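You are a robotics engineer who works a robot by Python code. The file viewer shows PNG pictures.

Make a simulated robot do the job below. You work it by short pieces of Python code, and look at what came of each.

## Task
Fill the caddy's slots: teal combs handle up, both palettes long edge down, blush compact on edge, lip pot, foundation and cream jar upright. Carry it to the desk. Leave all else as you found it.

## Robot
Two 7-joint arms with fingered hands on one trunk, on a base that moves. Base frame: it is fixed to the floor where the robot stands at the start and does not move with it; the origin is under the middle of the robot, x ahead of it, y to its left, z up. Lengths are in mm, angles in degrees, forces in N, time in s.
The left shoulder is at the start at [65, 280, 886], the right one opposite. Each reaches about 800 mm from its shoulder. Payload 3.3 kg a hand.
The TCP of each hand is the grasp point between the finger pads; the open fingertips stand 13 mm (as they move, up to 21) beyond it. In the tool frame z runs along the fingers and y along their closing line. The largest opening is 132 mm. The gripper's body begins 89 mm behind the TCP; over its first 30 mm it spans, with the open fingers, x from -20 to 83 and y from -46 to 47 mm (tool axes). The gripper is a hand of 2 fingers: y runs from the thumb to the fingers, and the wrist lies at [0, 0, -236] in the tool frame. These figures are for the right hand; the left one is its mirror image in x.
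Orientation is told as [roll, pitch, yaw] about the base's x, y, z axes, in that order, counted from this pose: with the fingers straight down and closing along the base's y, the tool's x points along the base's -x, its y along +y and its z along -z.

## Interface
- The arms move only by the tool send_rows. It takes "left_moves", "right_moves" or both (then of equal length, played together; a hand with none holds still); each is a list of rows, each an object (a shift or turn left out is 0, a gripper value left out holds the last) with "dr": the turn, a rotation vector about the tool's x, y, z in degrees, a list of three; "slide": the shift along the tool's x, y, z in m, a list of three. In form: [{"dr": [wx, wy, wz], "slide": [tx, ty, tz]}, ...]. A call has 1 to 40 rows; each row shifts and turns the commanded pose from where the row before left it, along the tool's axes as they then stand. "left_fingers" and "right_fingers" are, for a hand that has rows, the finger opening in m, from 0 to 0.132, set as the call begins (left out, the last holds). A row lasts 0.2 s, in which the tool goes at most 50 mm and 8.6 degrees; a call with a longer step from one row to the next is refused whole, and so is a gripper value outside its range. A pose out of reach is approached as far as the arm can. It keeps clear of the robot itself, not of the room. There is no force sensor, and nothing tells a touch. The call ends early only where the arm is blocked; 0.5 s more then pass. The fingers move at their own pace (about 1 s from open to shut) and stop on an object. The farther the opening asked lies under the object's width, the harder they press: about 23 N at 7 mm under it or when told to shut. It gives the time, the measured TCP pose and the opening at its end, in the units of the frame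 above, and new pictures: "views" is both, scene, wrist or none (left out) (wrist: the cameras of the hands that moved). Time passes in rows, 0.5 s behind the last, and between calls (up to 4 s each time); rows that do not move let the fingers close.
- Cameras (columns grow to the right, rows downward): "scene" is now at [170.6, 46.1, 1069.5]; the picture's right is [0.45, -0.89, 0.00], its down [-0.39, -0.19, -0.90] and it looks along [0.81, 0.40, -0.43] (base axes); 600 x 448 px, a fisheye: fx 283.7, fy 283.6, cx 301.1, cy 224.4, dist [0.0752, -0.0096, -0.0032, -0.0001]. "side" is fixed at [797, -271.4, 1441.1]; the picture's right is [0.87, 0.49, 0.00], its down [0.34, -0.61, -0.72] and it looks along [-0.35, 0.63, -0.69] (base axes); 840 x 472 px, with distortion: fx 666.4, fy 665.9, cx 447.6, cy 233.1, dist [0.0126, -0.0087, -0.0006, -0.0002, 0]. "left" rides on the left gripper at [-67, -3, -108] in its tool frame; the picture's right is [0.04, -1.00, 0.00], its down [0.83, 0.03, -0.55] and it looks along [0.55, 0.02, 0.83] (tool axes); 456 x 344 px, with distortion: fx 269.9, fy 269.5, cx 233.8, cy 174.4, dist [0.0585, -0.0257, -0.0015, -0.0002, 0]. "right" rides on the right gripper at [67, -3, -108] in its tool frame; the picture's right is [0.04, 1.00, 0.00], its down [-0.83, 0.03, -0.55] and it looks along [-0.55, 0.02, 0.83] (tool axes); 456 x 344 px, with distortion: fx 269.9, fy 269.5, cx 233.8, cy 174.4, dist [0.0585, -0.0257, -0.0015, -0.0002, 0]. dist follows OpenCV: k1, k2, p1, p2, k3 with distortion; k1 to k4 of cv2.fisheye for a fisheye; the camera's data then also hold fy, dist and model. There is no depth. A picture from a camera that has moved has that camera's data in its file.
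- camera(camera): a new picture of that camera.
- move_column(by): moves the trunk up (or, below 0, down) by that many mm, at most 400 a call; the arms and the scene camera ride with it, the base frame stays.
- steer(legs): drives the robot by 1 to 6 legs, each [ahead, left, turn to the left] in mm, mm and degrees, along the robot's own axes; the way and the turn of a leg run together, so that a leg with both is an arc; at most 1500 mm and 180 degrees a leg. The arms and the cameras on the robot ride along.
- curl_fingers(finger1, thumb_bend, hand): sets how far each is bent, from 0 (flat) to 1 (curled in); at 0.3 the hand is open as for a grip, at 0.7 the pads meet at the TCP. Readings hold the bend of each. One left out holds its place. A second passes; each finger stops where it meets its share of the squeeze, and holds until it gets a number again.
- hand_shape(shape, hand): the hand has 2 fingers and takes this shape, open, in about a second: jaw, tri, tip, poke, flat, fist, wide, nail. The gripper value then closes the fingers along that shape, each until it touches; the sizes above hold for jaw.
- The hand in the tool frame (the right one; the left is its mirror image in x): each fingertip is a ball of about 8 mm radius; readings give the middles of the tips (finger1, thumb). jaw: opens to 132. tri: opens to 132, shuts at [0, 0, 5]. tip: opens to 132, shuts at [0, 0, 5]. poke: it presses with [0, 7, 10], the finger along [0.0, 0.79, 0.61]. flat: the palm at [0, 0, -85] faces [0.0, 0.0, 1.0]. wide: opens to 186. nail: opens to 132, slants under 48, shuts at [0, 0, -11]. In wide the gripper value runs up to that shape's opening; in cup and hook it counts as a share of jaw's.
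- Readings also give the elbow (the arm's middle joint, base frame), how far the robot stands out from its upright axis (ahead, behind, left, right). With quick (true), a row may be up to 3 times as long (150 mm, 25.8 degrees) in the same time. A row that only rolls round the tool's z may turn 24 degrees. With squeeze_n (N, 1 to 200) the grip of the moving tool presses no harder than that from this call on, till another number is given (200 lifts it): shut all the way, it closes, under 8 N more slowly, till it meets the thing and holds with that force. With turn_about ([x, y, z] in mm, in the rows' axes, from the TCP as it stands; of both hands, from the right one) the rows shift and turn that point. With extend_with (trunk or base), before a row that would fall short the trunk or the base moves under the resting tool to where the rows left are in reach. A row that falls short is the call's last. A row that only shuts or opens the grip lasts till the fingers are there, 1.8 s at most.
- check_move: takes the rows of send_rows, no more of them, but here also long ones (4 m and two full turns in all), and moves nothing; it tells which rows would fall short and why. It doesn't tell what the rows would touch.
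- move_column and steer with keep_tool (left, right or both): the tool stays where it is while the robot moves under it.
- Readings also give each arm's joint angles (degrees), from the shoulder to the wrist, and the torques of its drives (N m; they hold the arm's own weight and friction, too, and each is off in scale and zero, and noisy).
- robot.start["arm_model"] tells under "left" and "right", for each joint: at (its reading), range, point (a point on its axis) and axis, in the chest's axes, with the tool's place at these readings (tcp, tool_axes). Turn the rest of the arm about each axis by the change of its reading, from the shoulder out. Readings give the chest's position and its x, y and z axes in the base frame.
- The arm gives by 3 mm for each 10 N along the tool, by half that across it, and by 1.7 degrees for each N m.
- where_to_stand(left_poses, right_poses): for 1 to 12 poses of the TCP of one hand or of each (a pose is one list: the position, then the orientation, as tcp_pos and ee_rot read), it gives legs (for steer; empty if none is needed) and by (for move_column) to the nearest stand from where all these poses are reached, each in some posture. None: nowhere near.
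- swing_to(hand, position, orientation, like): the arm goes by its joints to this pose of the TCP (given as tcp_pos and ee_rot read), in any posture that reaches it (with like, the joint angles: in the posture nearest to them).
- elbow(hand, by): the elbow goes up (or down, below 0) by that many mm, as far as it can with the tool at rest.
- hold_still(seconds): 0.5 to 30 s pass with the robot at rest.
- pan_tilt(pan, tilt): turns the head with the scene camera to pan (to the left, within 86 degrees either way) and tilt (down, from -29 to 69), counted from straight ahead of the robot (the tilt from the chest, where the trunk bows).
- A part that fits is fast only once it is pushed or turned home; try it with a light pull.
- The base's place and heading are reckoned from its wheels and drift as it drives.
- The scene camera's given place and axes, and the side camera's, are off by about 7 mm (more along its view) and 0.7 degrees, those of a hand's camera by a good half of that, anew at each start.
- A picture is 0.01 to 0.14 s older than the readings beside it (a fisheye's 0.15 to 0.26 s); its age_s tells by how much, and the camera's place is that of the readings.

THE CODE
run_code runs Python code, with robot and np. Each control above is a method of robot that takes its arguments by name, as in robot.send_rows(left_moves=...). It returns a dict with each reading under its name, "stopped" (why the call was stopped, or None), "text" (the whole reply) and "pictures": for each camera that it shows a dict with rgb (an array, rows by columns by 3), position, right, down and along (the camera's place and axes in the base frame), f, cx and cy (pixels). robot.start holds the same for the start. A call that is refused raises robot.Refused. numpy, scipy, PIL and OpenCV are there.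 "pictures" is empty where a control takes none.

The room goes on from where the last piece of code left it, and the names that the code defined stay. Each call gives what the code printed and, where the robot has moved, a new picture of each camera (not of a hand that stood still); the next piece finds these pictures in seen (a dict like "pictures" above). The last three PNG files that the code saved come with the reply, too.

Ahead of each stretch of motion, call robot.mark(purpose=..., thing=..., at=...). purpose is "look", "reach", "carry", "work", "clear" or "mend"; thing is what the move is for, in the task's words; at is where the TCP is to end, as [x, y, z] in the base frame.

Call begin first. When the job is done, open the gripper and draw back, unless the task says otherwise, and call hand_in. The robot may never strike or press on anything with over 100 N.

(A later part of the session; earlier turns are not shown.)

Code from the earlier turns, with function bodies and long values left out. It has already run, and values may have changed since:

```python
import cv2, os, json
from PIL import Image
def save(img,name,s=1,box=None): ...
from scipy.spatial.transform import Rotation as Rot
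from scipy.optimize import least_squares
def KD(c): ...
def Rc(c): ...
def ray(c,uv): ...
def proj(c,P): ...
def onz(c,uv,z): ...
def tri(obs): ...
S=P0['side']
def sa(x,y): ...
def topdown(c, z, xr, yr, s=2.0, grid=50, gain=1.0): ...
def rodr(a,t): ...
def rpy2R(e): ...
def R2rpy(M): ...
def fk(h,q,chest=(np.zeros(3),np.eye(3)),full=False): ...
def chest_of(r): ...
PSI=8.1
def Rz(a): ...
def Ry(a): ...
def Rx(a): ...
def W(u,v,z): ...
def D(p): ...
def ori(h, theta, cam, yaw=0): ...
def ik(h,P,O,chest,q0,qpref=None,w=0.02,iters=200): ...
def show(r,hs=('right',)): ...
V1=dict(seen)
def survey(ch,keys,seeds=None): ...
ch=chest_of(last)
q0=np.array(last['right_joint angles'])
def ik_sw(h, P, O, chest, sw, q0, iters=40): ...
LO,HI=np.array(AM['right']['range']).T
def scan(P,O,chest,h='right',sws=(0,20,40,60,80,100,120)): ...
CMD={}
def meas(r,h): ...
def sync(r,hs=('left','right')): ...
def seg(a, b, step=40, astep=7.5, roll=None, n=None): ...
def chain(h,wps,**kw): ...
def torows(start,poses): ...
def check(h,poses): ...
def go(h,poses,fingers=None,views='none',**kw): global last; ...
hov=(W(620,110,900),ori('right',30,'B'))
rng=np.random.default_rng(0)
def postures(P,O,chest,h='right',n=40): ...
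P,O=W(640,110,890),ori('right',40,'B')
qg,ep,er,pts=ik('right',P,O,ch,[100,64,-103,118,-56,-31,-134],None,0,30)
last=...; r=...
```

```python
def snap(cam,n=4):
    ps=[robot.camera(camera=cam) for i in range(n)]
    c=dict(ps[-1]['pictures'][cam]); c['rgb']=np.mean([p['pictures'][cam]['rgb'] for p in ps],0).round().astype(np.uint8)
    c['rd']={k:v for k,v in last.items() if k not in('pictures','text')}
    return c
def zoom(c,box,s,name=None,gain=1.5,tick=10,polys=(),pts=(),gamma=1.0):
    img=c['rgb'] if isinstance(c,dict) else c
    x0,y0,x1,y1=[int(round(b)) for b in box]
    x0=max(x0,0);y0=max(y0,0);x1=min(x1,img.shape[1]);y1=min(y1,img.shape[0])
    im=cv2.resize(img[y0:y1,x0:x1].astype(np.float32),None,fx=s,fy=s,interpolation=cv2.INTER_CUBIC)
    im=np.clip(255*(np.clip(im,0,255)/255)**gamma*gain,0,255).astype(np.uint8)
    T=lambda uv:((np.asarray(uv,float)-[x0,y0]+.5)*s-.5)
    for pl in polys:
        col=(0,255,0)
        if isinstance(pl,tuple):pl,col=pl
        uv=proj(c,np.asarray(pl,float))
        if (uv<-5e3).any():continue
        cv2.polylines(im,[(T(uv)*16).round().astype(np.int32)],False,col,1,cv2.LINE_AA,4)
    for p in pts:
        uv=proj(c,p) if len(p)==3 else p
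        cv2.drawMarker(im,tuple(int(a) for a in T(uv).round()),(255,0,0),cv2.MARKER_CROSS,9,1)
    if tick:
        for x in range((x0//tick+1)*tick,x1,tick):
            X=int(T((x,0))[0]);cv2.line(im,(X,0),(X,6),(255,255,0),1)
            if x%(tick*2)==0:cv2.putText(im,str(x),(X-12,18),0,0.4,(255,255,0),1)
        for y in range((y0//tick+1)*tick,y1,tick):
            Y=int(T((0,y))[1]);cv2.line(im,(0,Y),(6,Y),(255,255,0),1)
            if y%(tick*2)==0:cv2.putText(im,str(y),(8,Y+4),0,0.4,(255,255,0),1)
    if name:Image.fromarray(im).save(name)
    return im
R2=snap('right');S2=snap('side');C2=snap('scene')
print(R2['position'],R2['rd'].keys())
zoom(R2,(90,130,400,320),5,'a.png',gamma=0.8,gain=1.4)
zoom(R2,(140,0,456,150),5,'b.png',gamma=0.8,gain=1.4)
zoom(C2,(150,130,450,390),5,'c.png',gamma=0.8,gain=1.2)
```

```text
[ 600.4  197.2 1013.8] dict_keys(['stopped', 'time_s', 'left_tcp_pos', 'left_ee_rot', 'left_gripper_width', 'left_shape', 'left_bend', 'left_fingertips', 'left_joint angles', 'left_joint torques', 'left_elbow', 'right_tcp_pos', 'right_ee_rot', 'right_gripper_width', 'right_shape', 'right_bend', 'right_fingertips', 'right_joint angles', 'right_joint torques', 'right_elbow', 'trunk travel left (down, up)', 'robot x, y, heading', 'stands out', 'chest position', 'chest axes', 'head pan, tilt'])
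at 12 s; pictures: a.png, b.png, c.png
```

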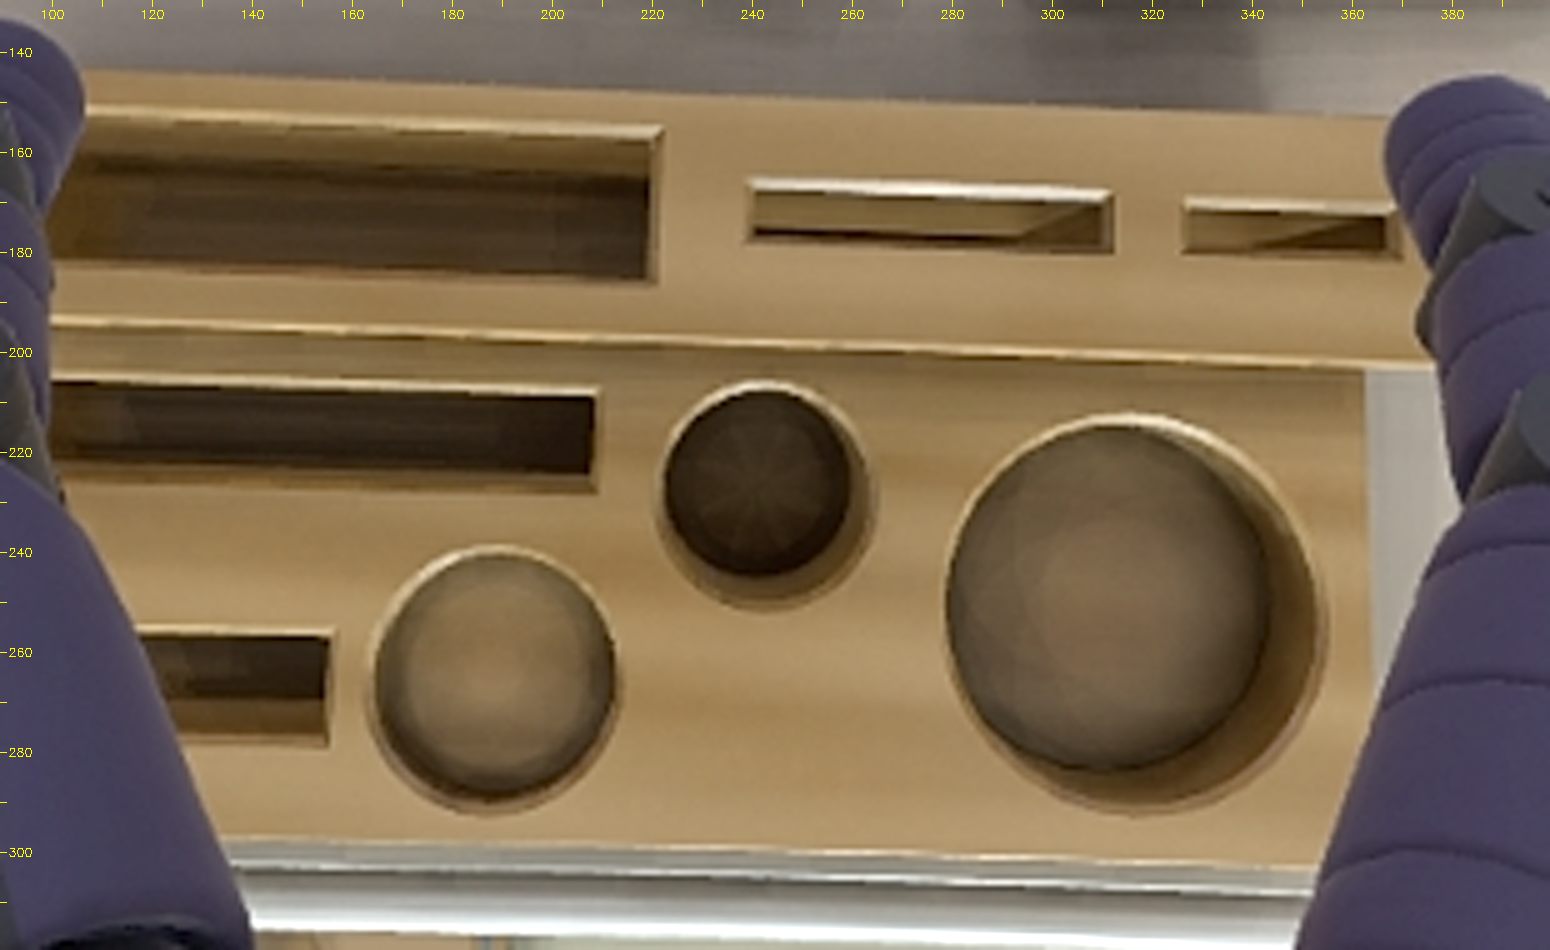

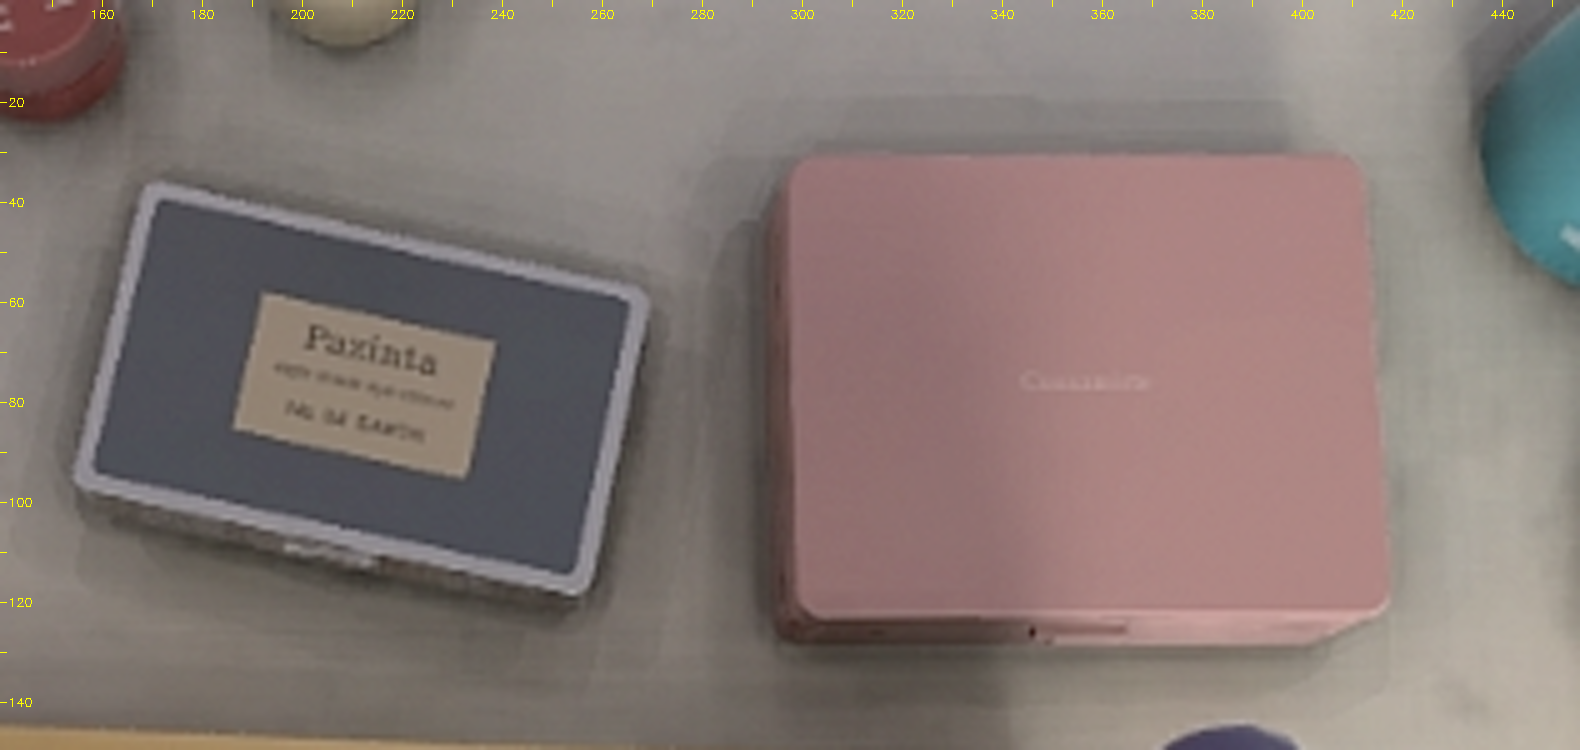

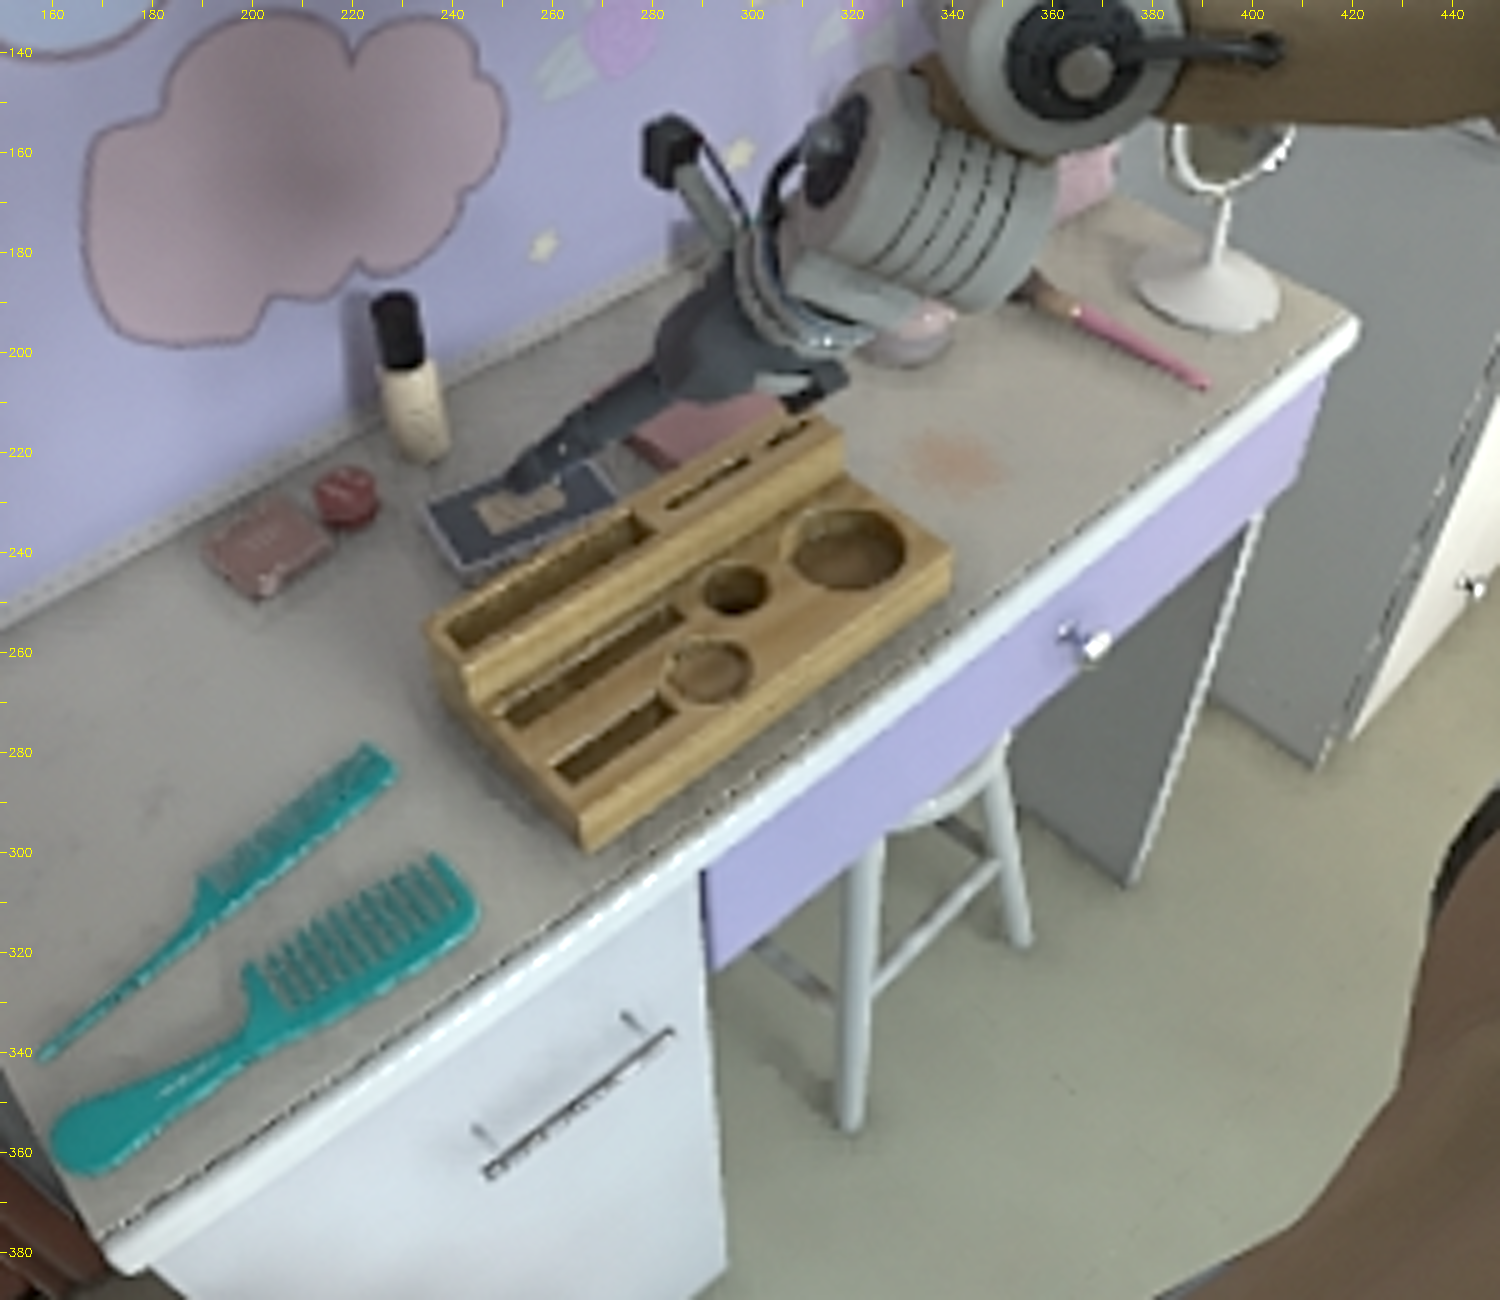

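```python
S1=dict(S);S1['rgb']=np.mean([S['rgb'],V1['side']['rgb']],0).round().astype(np.uint8)
zoom(S1,(390,230,570,435),7,'a.png',gamma=0.8,gain=1.5)
zoom(S1,(515,265,725,472),7,'b.png',gamma=0.8,gain=1.5)
zoom(S2,(440,180,570,350),7,'c.png',gamma=0.8,gain=1.5)
print(S2['position'],S['position'],S2['along'],S['along'])
```

```text
[ 797.  -271.4 1441.1] [ 797.  -271.4 1441.1] [-0.3  0.6 -0.7] [-0.3  0.6 -0.7]
at 12 s; pictures: a.png, b.png, c.png
```

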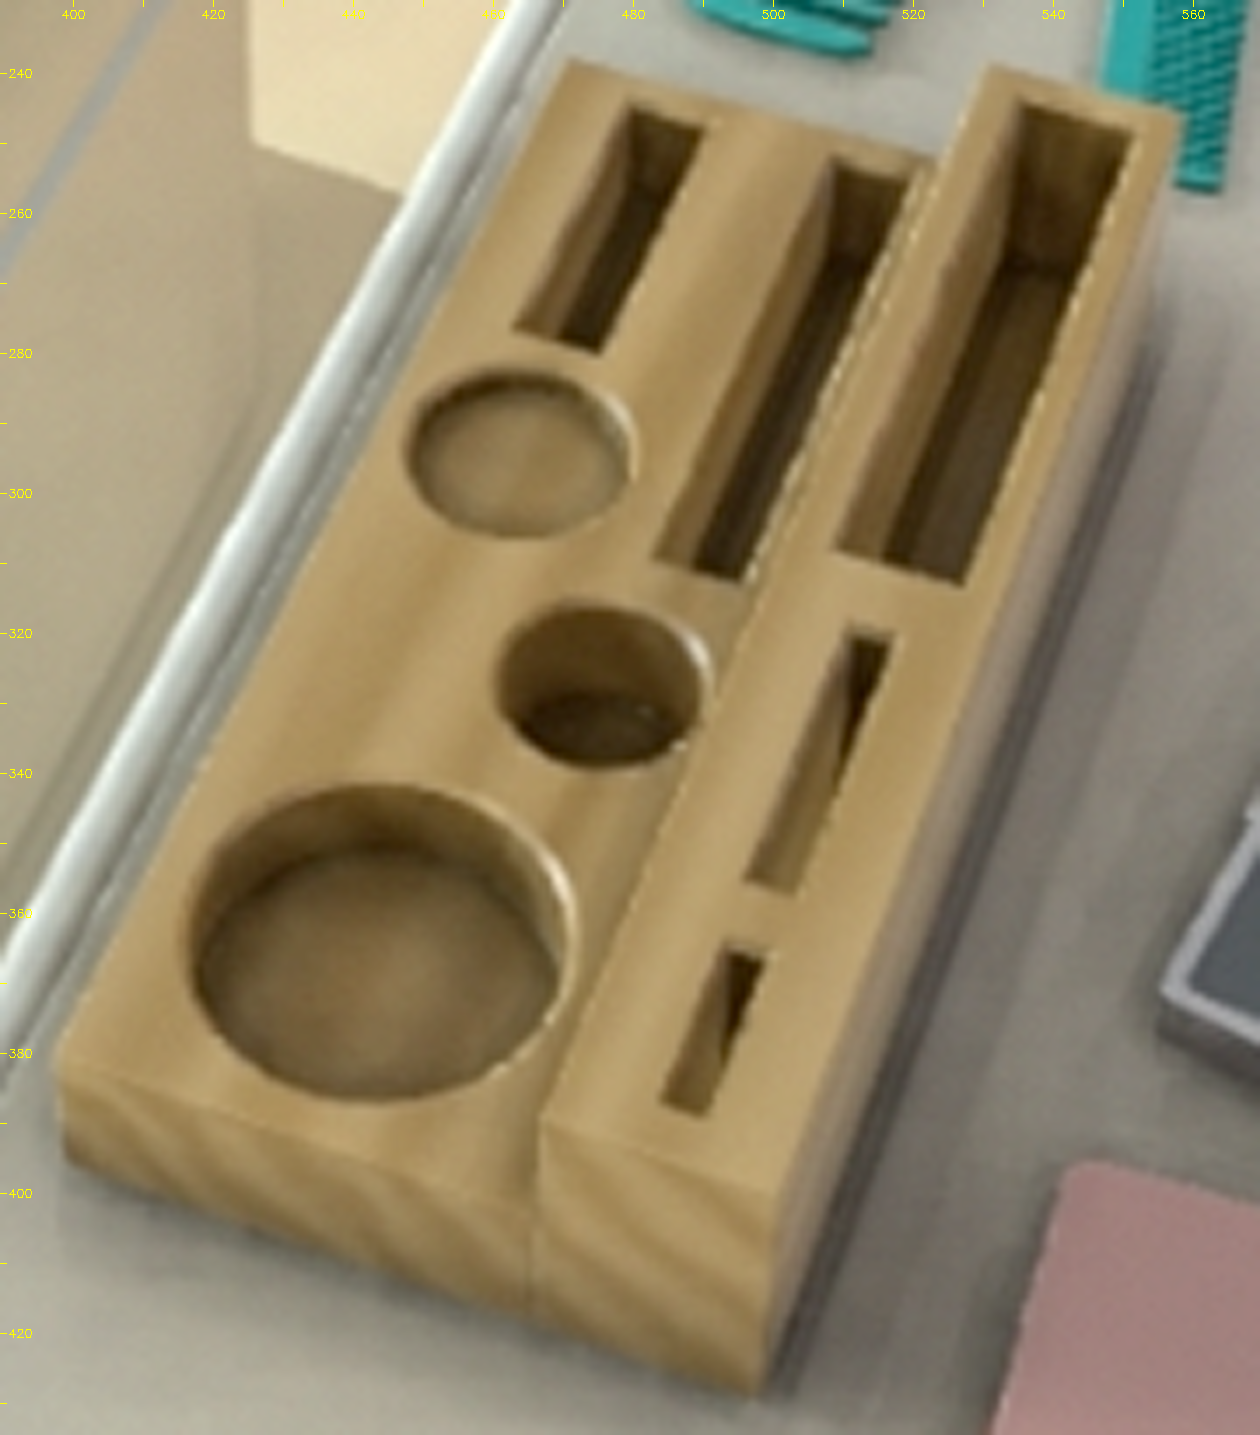

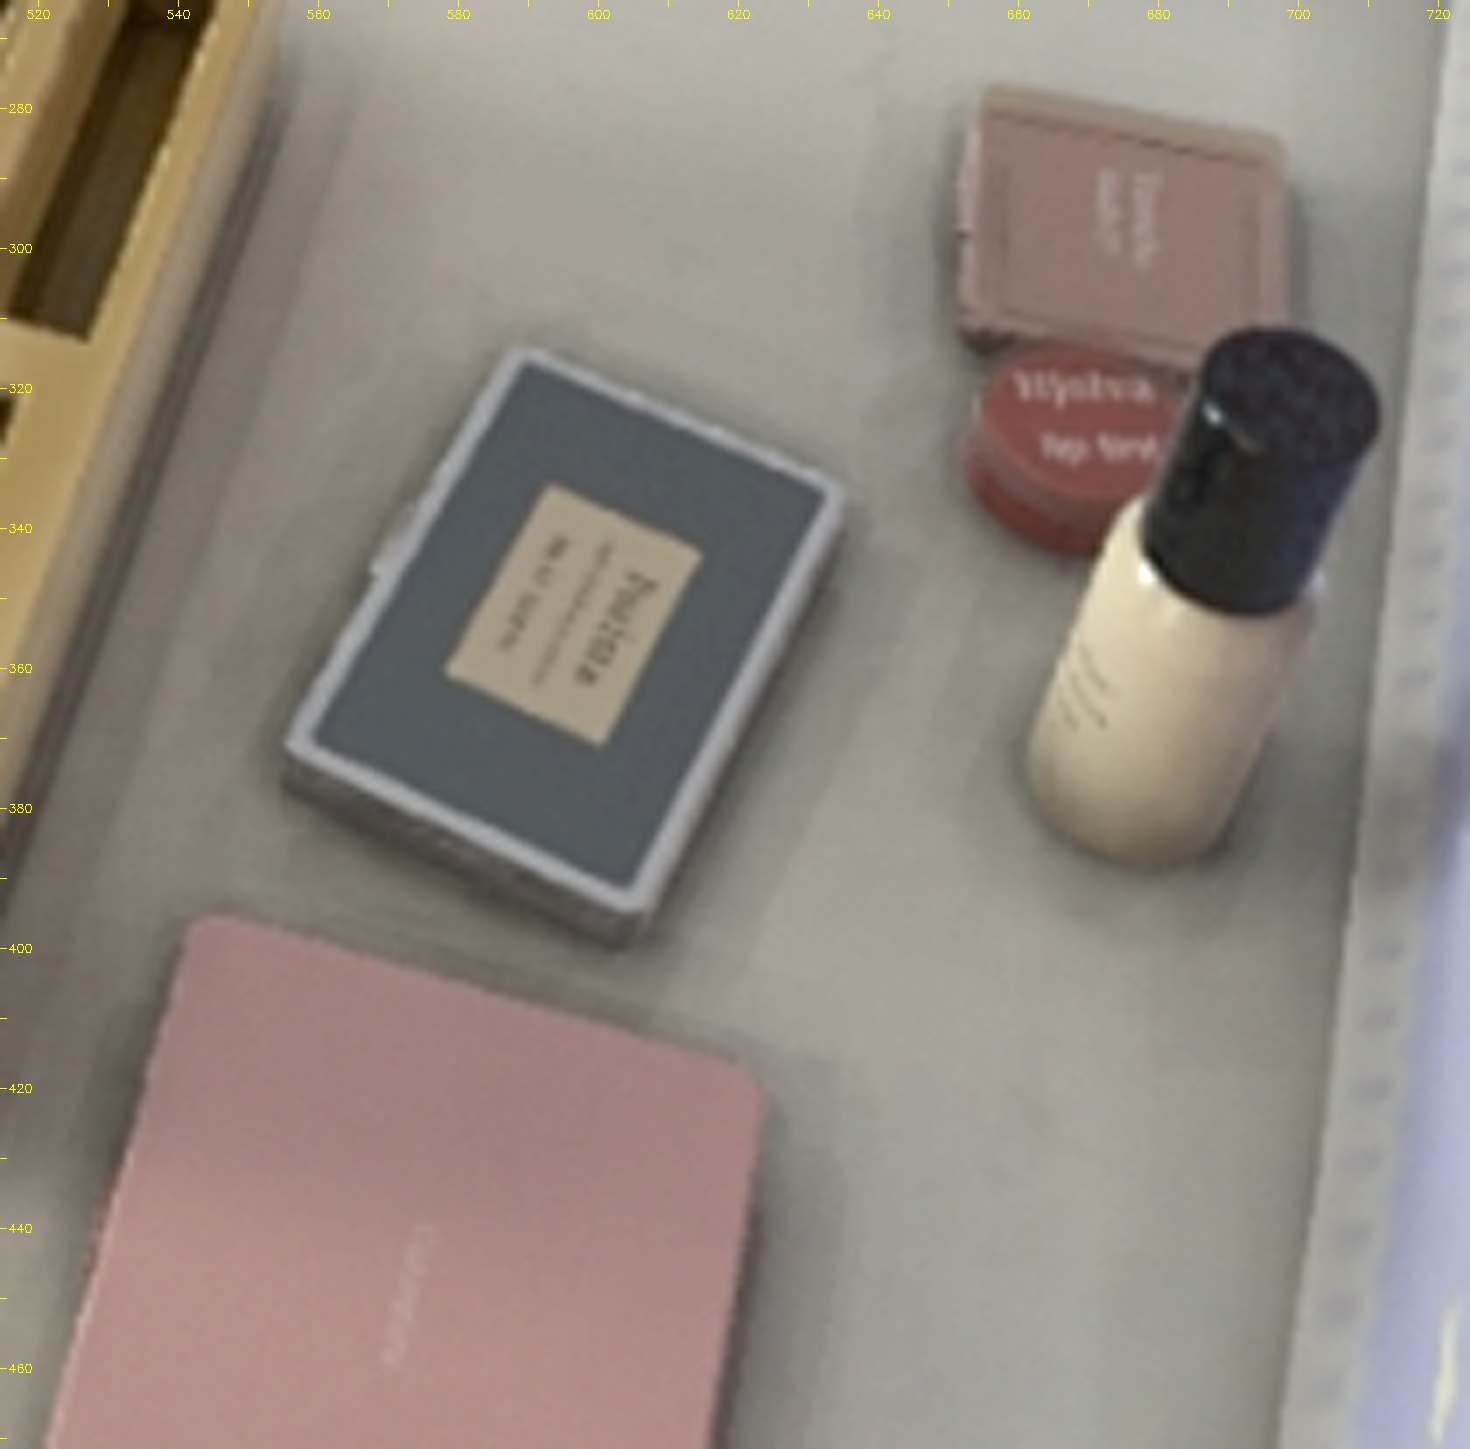

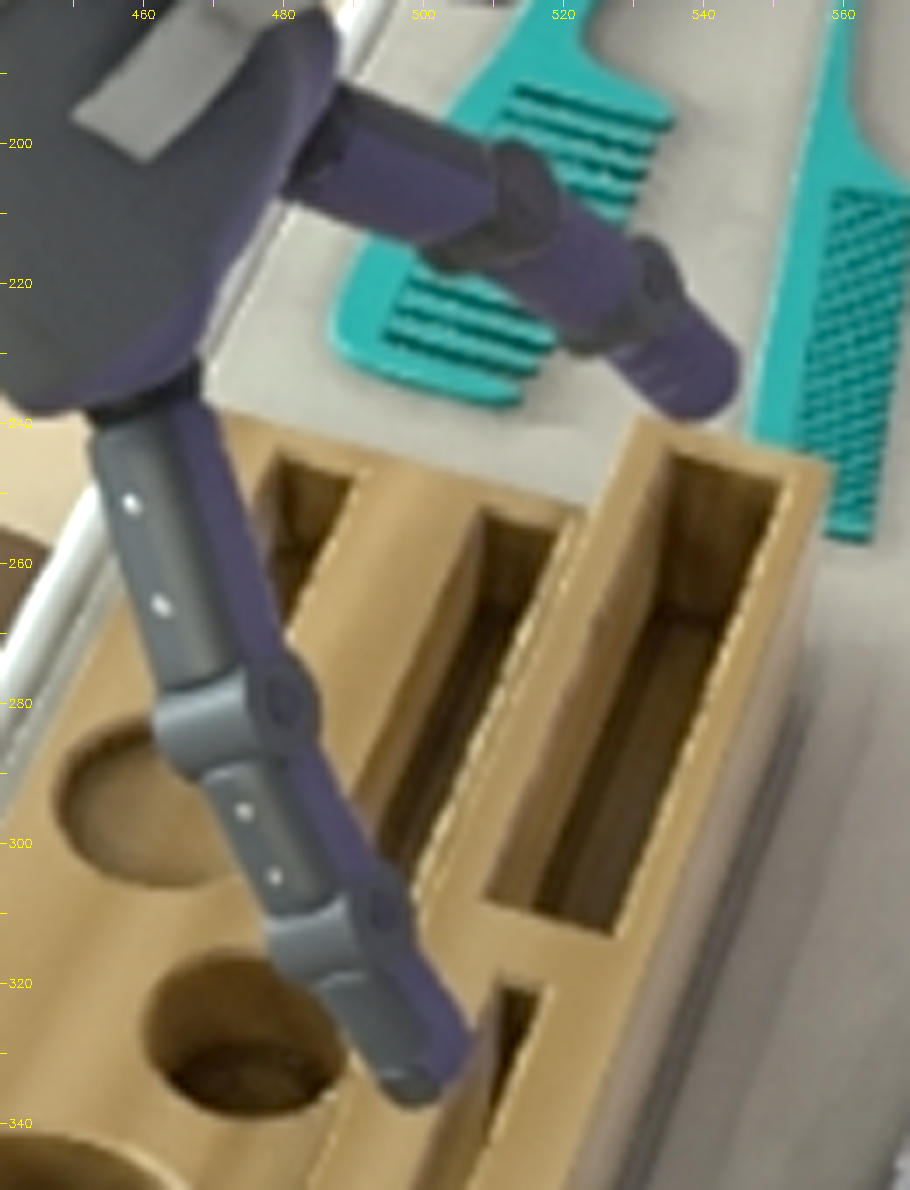

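```python
def uz(x0,y0,s): return lambda X,Y:(x0+(X+.5)/s-.5,y0+(Y+.5)/s-.5)
# parameters (dresser frame); caddy frame: a = depth from front, b = along from right end
PAR=dict(cu=540,cv=5,cyaw=0,z0=757,h1=30,h2=62,LEN=250,DEP=125,STEP=85,
 pk_a=105,pk_b=183,pk_w=25,pk_l=120, dk_a=70,dk_b=188,dk_w=18,dk_l=110, bl_a=25,bl_b=207,bl_w=18,bl_l=66,
 wc_a=105,wc_b=85,wc_w=10,wc_l=55, tc_a=105,tc_b=28,tc_w=9,tc_l=33, lip_a=28,lip_b=148,fo_a=63,fo_b=103,jar_a=45,jar_b=42)
for cam in('side','right','scene','left'):
    for i in range(6):PAR[cam+str(i)]=0.
PRI={}
for cam,(sp,sr) in dict(side=(8,.7),right=(3,.4),scene=(7,.7),left=(3,.4)).items():
    for i in range(6):PRI[cam+str(i)]=(0,sp if i<3 else sr)
def cal(c,cam,p=None):
    p=p or PAR;M=Rc(c);d=np.array([p[cam+str(i)] for i in range(6)])
    M2=M@Rot.from_rotvec(np.radians(d[3:])).as_matrix();o=dict(c);o['position']=np.array(c['position'])+M@d[:3]
    o['right'],o['down'],o['along']=M2.T;return o
def cad(a,b,h,p=None,k=''):
    p=p or PAR;y=np.radians(p['cyaw'+k])
    return W(p['cu'+k]+a*np.cos(y)-b*np.sin(y),p['cv'+k]+a*np.sin(y)+b*np.cos(y),p['z0']+h)
TIER=dict(pk='h2',wc='h2',tc='h2',dk='h1',bl='h1')
def feat(n,p):
    k=''
    if '@' in n:n,k=n.split('@')
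    t=n.split('.')
    if t[0] in TIER:
        return cad(p[t[0]+'_a']+p[t[0]+'_w']/2*(1 if t[1][0]=='b' else -1),p[t[0]+'_b']+p[t[0]+'_l']/2*(1 if t[1][1]=='l' else -1),p[TIER[t[0]]],p,k)
    if t[0] in('lip','fo','jar'): return cad(p[t[0]+'_a'],p[t[0]+'_b'],p['h1'],p,k)
    if t[0]=='c': return cad({'f':0,'s':p['STEP'],'b':p['DEP']}[t[1][0]],p['LEN'] if t[1][1]=='l' else 0,{'0':0,'1':p['h1'],'2':p['h2']}[t[1][2]],p,k)
    if t[0]=='p': return W(p[t[1]+'_u'],p[t[1]+'_v'],p[t[2]])
OBS=[]
def add(c,cam,f,d,sig=0.5):
    for n,xy in d.items():
        uv=np.array(f(*xy));OBS.append((c,cam,n,uv,sig))
        if isinstance(n,str) and n.startswith('p.'):
            t=n.split('.');PAR.setdefault(t[2],770.)
            if t[1]+'_u' not in PAR:
                q=D(onz(cal(c,cam),uv,PAR[t[2]]));PAR[t[1]+'_u'],PAR[t[1]+'_v']=q[:2]
def tips(rd,h='right'):
    P,O=meas(rd,h);return [tuple(P+O@np.array(t)) for t in rd[h+'_fingertips']]
def solve(verbose=True,fixed=()):
    ks=[k for k in PAR if k not in fixed];x0=np.array([PAR[k] for k in ks],float);base=dict(PAR)
    def res(x):
        p=dict(base);p.update(zip(ks,x));o=[];cc={}
        for c,cam,n,uv,sig in OBS:
            if id(c) not in cc:cc[id(c)]=cal(c,cam,p)
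            X=feat(n,p) if isinstance(n,str) else np.array(n)
            o+=list((proj(cc[id(c)],X)-uv)/sig)
        o+=[(p[k]-m)/s for k,(m,s) in PRI.items()]
        o+=list((x-x0)/300)
        return np.array(o)
    r=least_squares(res,x0,loss='soft_l1',f_scale=2);PAR.update(zip(ks,r.x))
    sd=np.sqrt(np.diag(np.linalg.inv(r.jac.T@r.jac)));e=r.fun[:2*len(OBS)].reshape(-1,2)
    print('rms',np.sqrt((e**2).mean()))
    for (c,cam,n,uv,sig),ee in zip(OBS,e):
        if np.abs(ee).max()>2.2:print('  big',cam,n,ee*sig)
    if verbose:print('; '.join(f'{k} {v:.1f}±{s:.1f}' for k,v,s in zip(ks,r.x,sd) if not k.endswith(('_u','_v'))))
add(S1,'side',uz(390,230,7),{'bl.fl':(628,101),'bl.bl':(710,121),'bl.br':(604,358),'bl.fr':(510,330),'dk.fl':(832,153),'dk.bl':(918,172),'dk.br':(747,586),'dk.fr':(648,560),
'pk.fl':(1015,99),'pk.bl':(1141,126),'pk.br':(970,591),'pk.fr':(830,552),'wc.fl':(846,622),'wc.bl':(899,634),'wc.br':(798,899),'wc.fr':(741,884),'tc.fl':(722,942),'tc.bl':(773,955),'tc.br':(709,1120),'tc.fr':(657,1106),
'lip':(521,452),'fo':(604,684),'jar':(380,940),'c.fl1':(568,57),'c.fr1':(54,1062),'c.sl2':(990,62),'c.bl2':(1184,114),'c.br2':(779,1198),'c.sr2':(540,1115),'c.sr1':(533,1208),'c.br0':(762,1398),'c.fr0':(65,1160)},0.6)
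add(R2,'right',uz(90,130,5),{'pk.br':(665,125),'pk.fr':(659,285),'wc.bl':(747,177),'wc.br':(1114,188),'wc.fr':(1116,255),'wc.fl':(745,245),'tc.bl':(1181,196),'tc.fl':(1182,255),'tc.fr':(1403,261),
'dk.br':(601,387),'dk.fr':(598,495),'bl.br':(338,628),'bl.fr':(330,749),'lip':(494.5,680),'fo':(766.5,496),'jar':(1136,612)})
add(R2,'right',uz(140,0,5),{'p.Lbl.zd':(261,292),'p.Lbr.zd':(497,342),'p.Lfr.zd':(466,479),'p.Lfl.zd':(232,429),'p.Ibl.zd':(160,197),'p.Ibr.zd':(632,301),'p.Ifr.zd':(574,577),'p.Ifl.zd':(94,470)},0.4)
add(S1,'side',uz(515,265,7),{'p.Lfl.zd':(550,483),'p.Lbl.zd':(703,553),'p.Lbr.zd':(602,747),'p.Lfr.zd':(444,671),'p.Ifl.zd':(524,361),'p.Ibl.zd':(829,496),'p.Ibr.zd':(629,895),'p.Ifr.zd':(311,738)},0.4)
t=tips(R2['rd'])
add(S2,'side',uz(440,180,7),{t[1]:(697,378),t[0]:(425,1060)},1.2)
add(C2,'scene',uz(150,130,5),{'lip':(708,670),'fo':(734,589),'jar':(845,548),'c.fl1':(583,826),'c.fr1':(955,551),'c.bl2':(423,622),'c.sl2':(470,676),'c.sr2':(846,436),'c.fl0':(586,855)},0.7)
solve()
def caddy_polys(k=''):
    p=PAR;o=[]
    for s in TIER:o.append([feat(s+'.'+c+'@'+k,p) for c in('fl','bl','br','fr','fl')])
    for s,rr in(('lip',21.5),('fo',19),('jar',32)):o.append([cad(p[s+'_a']+rr*np.cos(t),p[s+'_b']+rr*np.sin(t),p['h1'],p,k) for t in np.linspace(0,2*np.pi,40)])
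    for l in(['fl1','fr1','sr1','sl1','fl1','fl0','fr0','fr1'],['sl2','sr2','br2','bl2','sl2','sl1'],['sr2','sr1'],['br2','br0','fr0'],['bl2','bl0','fl0']):
        pts=[feat('c.'+c+'@'+k,p) for c in l];o.append(np.concatenate([np.linspace(a,b,8) for a,b in zip(pts,pts[1:])]))
    return o
def ball(c,X,r=8):
    d=np.array(X)-c['position'];d/=np.linalg.norm(d);a=np.cross(d,[0.1,0.2,1]);a/=np.linalg.norm(a);b=np.cross(d,a)
    return ([np.array(X)+r*(a*np.cos(t)+b*np.sin(t)) for t in np.linspace(0,2*np.pi,30)],(255,0,255))
c=cal(R2,'right');zoom(c,(0,0,456,344),3,'a.png',polys=caddy_polys()+[ball(c,x) for x in t],gamma=.8,gain=1.3)
c=cal(V1['right'],'right');zoom(c,(0,50,260,220),5,'b.png',polys=caddy_polys(),gamma=.8,gain=1.3)
c=cal(S2,'side');zoom(c,(390,180,570,435),5,'c.png',polys=caddy_polys()+[ball(c,x) for x in t],gamma=.8,gain=1.3)
```

```text
rms 0.5759721571656242
cu 542.0±1.8; cv -2.0±2.5; cyaw 0.1±0.3; z0 761.1±4.0; h1 30.2±1.2; h2 57.6±1.4; LEN 240.7±2.4; DEP 118.8±1.4; STEP 80.7±1.0; pk_a 101.1±1.2; pk_b 176.6±1.9; pk_w 24.1±0.5; pk_l 114.6±1.5; dk_a 64.3±0.9; dk_b 181.8±1.9; dk_w 17.6±0.5; dk_l 105.8±1.4; bl_a 23.7±0.7; bl_b 201.9±2.1; bl_w 18.3±0.5; bl_l 63.9±1.2; wc_a 100.6±1.2; wc_b 78.9±0.9; wc_w 10.0±0.4; wc_l 55.6±0.7; tc_a 100.5±1.2; tc_b 24.6±0.6; tc_w 8.6±0.4; tc_l 32.6±0.5; lip_a 25.7±0.7; lip_b 144.2±1.6; fo_a 56.3±0.9; fo_b 100.7±1.2; jar_a 39.5±0.8; jar_b 39.2±0.7; side0 -1.7±3.6; side1 2.1±3.8; side2 22.0±7.1; side3 -0.4±0.3; side4 -0.2±0.3; side5 0.0±0.3; right0 -1.9±2.6; right1 3.9±1.5; right2 -6.8±2.8; right3 0.1±0.3; right4 -0.1±0.3; right5 -0.2±0.3; scene0 1.6±5.5; scene1 -0.9±5.6; scene2 -4.5±6.2; scene3 -0.5±0.5; scene4 0.6±0.4; scene5 0.5±0.4; left0 0.0±3.0; left1 0.0±3.0; left2 -0.0±3.0; left3 0.0±0.4; left4 0.0±0.4; left5 0.0±0.4; zd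 769.8±3.9
at 12 s; pictures: a.png, b.png, c.png
```

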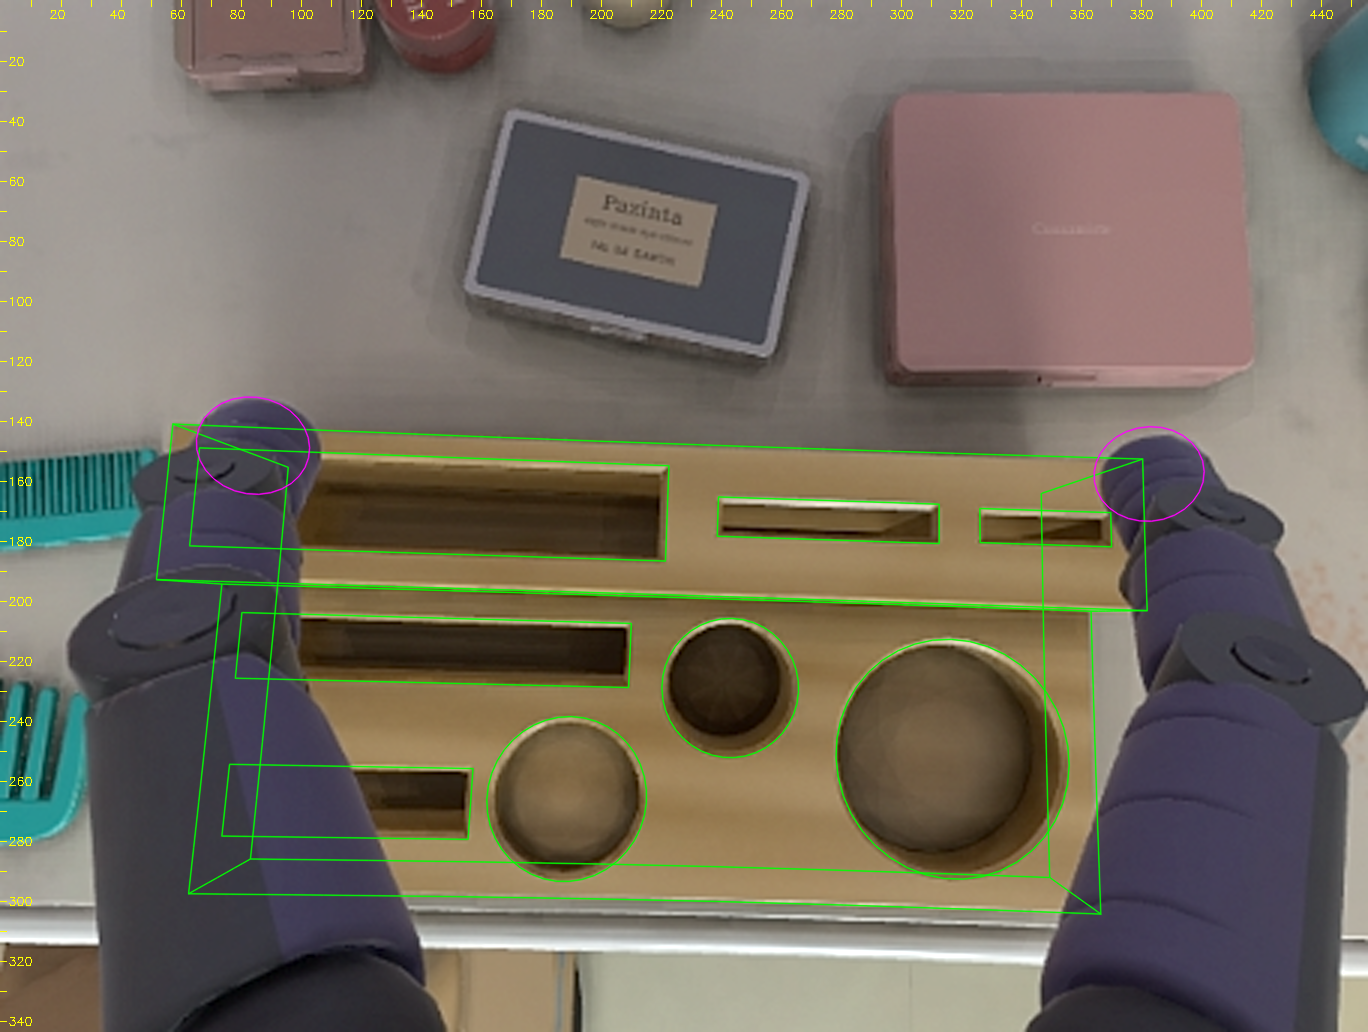

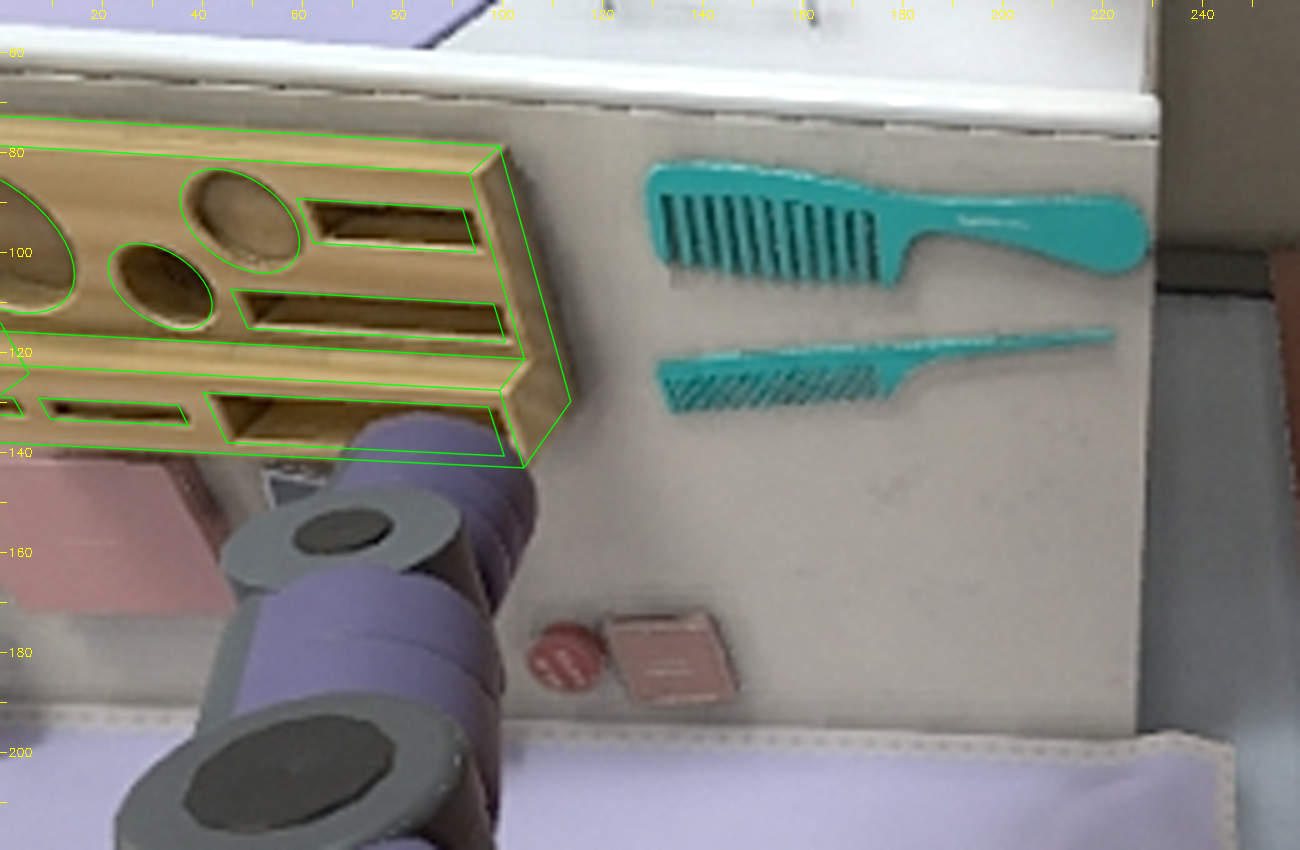

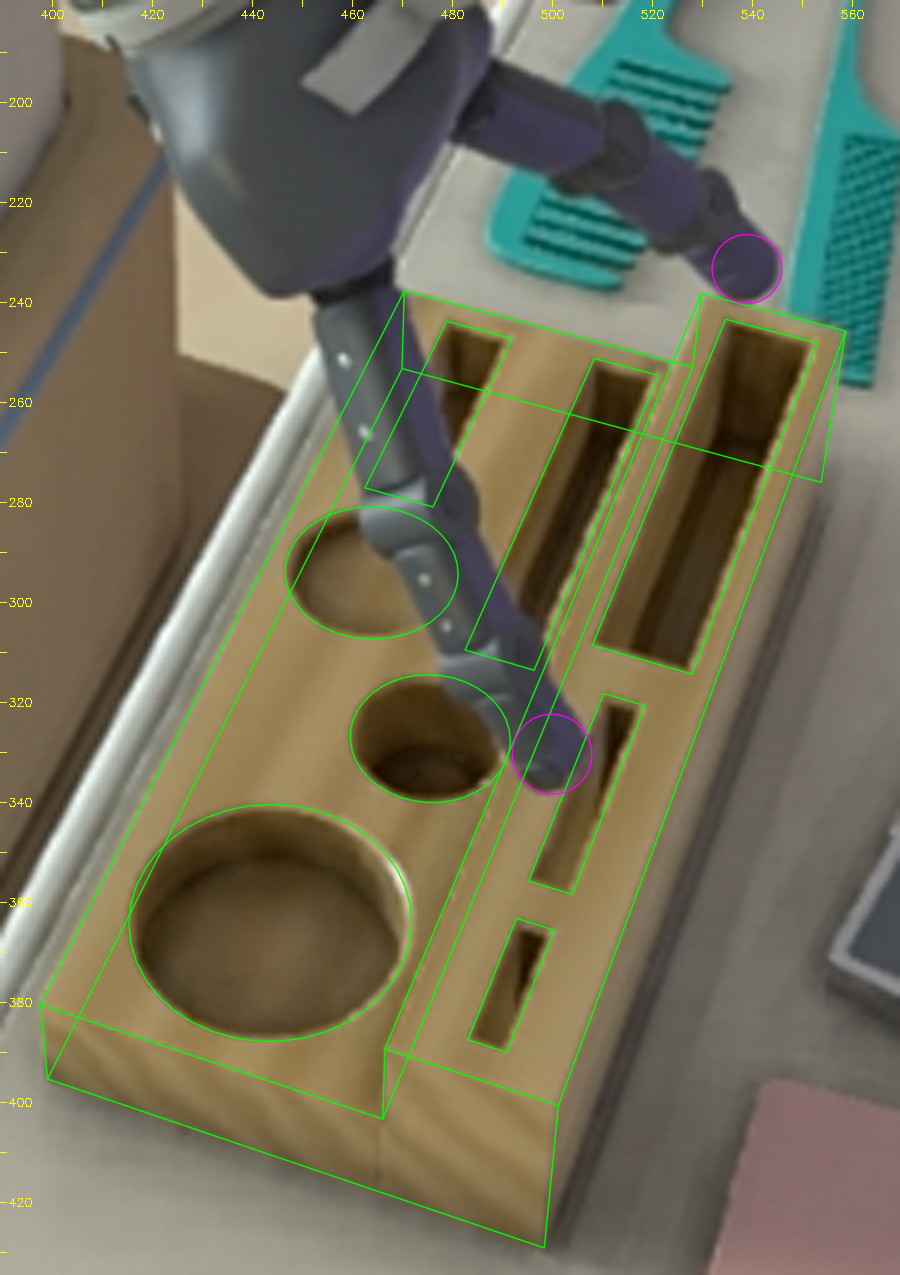

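```python
add(R2,'right',uz(140,0,5),{'p.Pbl.zp':(790,153),'p.Pbr.zp':(1364,156),'p.Pfr.zp':(1392,607),'p.Pfl.zp':(797,618)},0.6)
add(S1,'side',uz(515,265,7),{'p.Pfl.zp':(190,906),'p.Pbl.zp':(772,1071)},0.6)
add(R2,'right',uz(140,0,5),{'p.Pfl.z0':(775,644),'p.Pfr.z0':(1335,644)},1.0)
t0=tips(R2['rd'])
add(R2,'right',uz(0,0,3),{t0[1]:(263,447),t0[0]:(1158,486)},1.5)
solve()
def pt(n):return np.array([PAR[n+'_u'],PAR[n+'_v']])
def rect(pre):
    bl,br,fr,fl=[pt(pre+c) for c in('bl','br','fr','fl')]
    d=(bl+fl-br-fr)/2;e=(bl+br-fl-fr)/2
    print(pre,'centre',(bl+br+fr+fl)/4,'len',np.linalg.norm(d).round(1),'dep',np.linalg.norm(e).round(1),'yaw',np.degrees(np.arctan2(-d[0],d[1])).round(1),np.degrees(np.arctan2(e[1],e[0])).round(1))
rect('P');rect('I');rect('L')
ps=chain('right',[(W(706,0,830),ori('right',33,'B',2.5)),(W(716,0,776),ori('right',33,'B',2.5))])
check('right',ps);
```

```text
rms 0.591516972320766
cu 543.2±1.4; cv -1.1±1.2; cyaw 0.3±0.3; z0 759.6±2.3; h1 30.6±1.1; h2 58.2±1.2; LEN 241.2±2.0; DEP 118.9±1.2; STEP 80.7±1.0; pk_a 101.2±1.1; pk_b 177.0±1.5; pk_w 24.1±0.5; pk_l 114.8±1.3; dk_a 64.3±0.8; dk_b 182.2±1.6; dk_w 17.7±0.5; dk_l 106.1±1.3; bl_a 23.6±0.6; bl_b 202.3±1.7; bl_w 18.4±0.5; bl_l 64.0±1.1; wc_a 100.8±1.0; wc_b 78.9±0.8; wc_w 10.0±0.4; wc_l 55.7±0.6; tc_a 100.7±1.1; tc_b 24.5±0.5; tc_w 8.6±0.4; tc_l 32.7±0.5; lip_a 25.7±0.7; lip_b 144.5±1.3; fo_a 56.4±0.8; fo_b 100.9±1.0; jar_a 39.5±0.8; jar_b 39.1±0.7; side0 -0.2±3.4; side1 2.5±3.7; side2 22.1±5.8; side3 -0.4±0.3; side4 -0.2±0.3; side5 -0.2±0.3; right0 -3.4±1.0; right1 3.2±0.8; right2 -6.3±0.9; right3 0.1±0.3; right4 -0.1±0.3; right5 -0.4±0.3; scene0 1.3±5.3; scene1 -0.3±5.4; scene2 -5.1±5.4; scene3 -0.5±0.4; scene4 0.5±0.4; scene5 0.3±0.4; left0 -0.0±3.0; left1 0.0±3.0; left2 -0.0±3.0; left3 0.0±0.4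; left4 0.0±0.4; left5 0.0±0.4; zd 768.9±2.2; zp 775.7±2.1
P centre [743.9  -3.3] len 109.8 dep 90.1 yaw 2.3 2.0
I centre [740.8 132.5] len 93.4 dep 56.3 yaw -9.9 -10.1
L centre [740.8 132.9] len 46.1 dep 28.1 yaw -9.7 -9.8
6 every row is in reach
right fingertips at the last pose, as now bent (base frame): [[725.0, 29.0, 772.0], [698.0, 175.0, 772.0]]
at 12 s; pictures: scene, side
```

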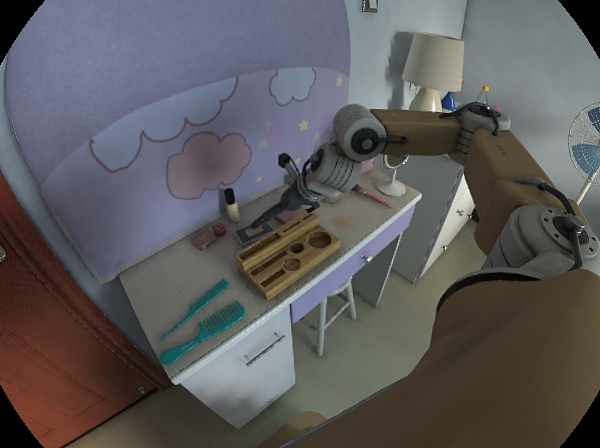

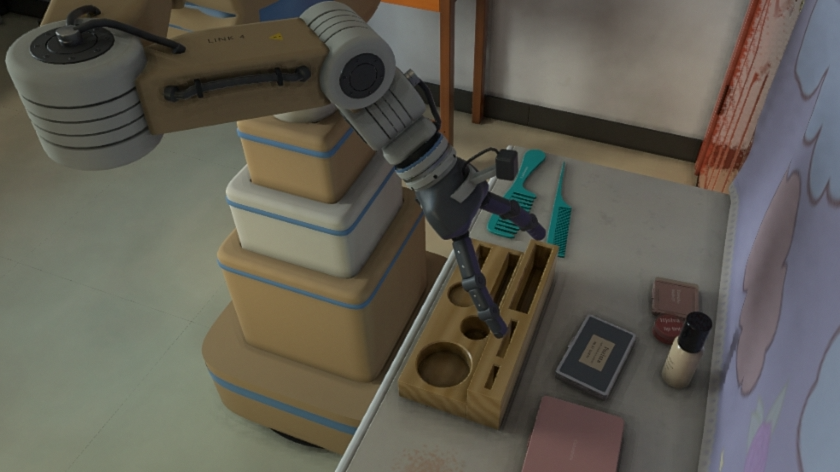

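```python
Op=ori('right',30,'B',2.2)
ps=chain('right',[(W(690,10,850),Op),(W(702,-4,812),Op)],step=35)
r=go('right',ps,fingers=124)
R3=snap('right');S3=snap('side')
c=cal(R3,'right');t=tips(R3['rd'])
def boxpolys(cen,O,sz,col=(255,255,0)):
    h=np.array(sz)/2;V=lambda a,b,c:np.array(cen)+O@(h*[a,b,c]);o=[]
    for l in([(1,1,1),(1,-1,1),(-1,-1,1),(-1,1,1),(1,1,1)],[(1,1,-1),(1,-1,-1),(-1,-1,-1),(-1,1,-1),(1,1,-1)],[(1,1,1),(1,1,-1)],[(1,-1,1),(1,-1,-1)],[(-1,1,1),(-1,1,-1)],[(-1,-1,1),(-1,-1,-1)]):
        pts=[V(*a) for a in l];o.append((np.concatenate([np.linspace(a,b,8) for a,b in zip(pts,pts[1:])]),col))
    return o
zoom(c,(0,0,456,344),3,'a.png',polys=caddy_polys()+[ball(c,x) for x in t]+boxpolys(W(743.9,-3.3,767.6),Rz(PSI+2.2),(90,110,16)),gamma=.8,gain=1.3)
zoom(c,(0,0,456,344),3.4,'b.png',gamma=.8,gain=1.3)
```

```text
stopped: None t 14.1
right tcpD [701.9  -0.8 811.2] rot [-0.1, 29.9, -169.8] w 122.8 tips [[-0.5, 70.5, 6.2], [0.3, -70.8, 5.7]] q [84.4, 58.2, -94.5, 72.8, -48.6, -6.9, -169.3] tq [13.45, 1.81, 5.99, -1.64, 0.66, -0.1, -0.05] elbD [ 353.6  -37.1 1121.6]
base [78.4, 493.2, 8.0] chest [90.7, 491.6, 1147.9] [0.9886, 0.1444, -0.0429] travel [-428.0, 332.0]
errD [-0.1  3.2 -0.8] ang 0.14
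at 14 s; pictures: scene, right, side, a.png, b.png
```

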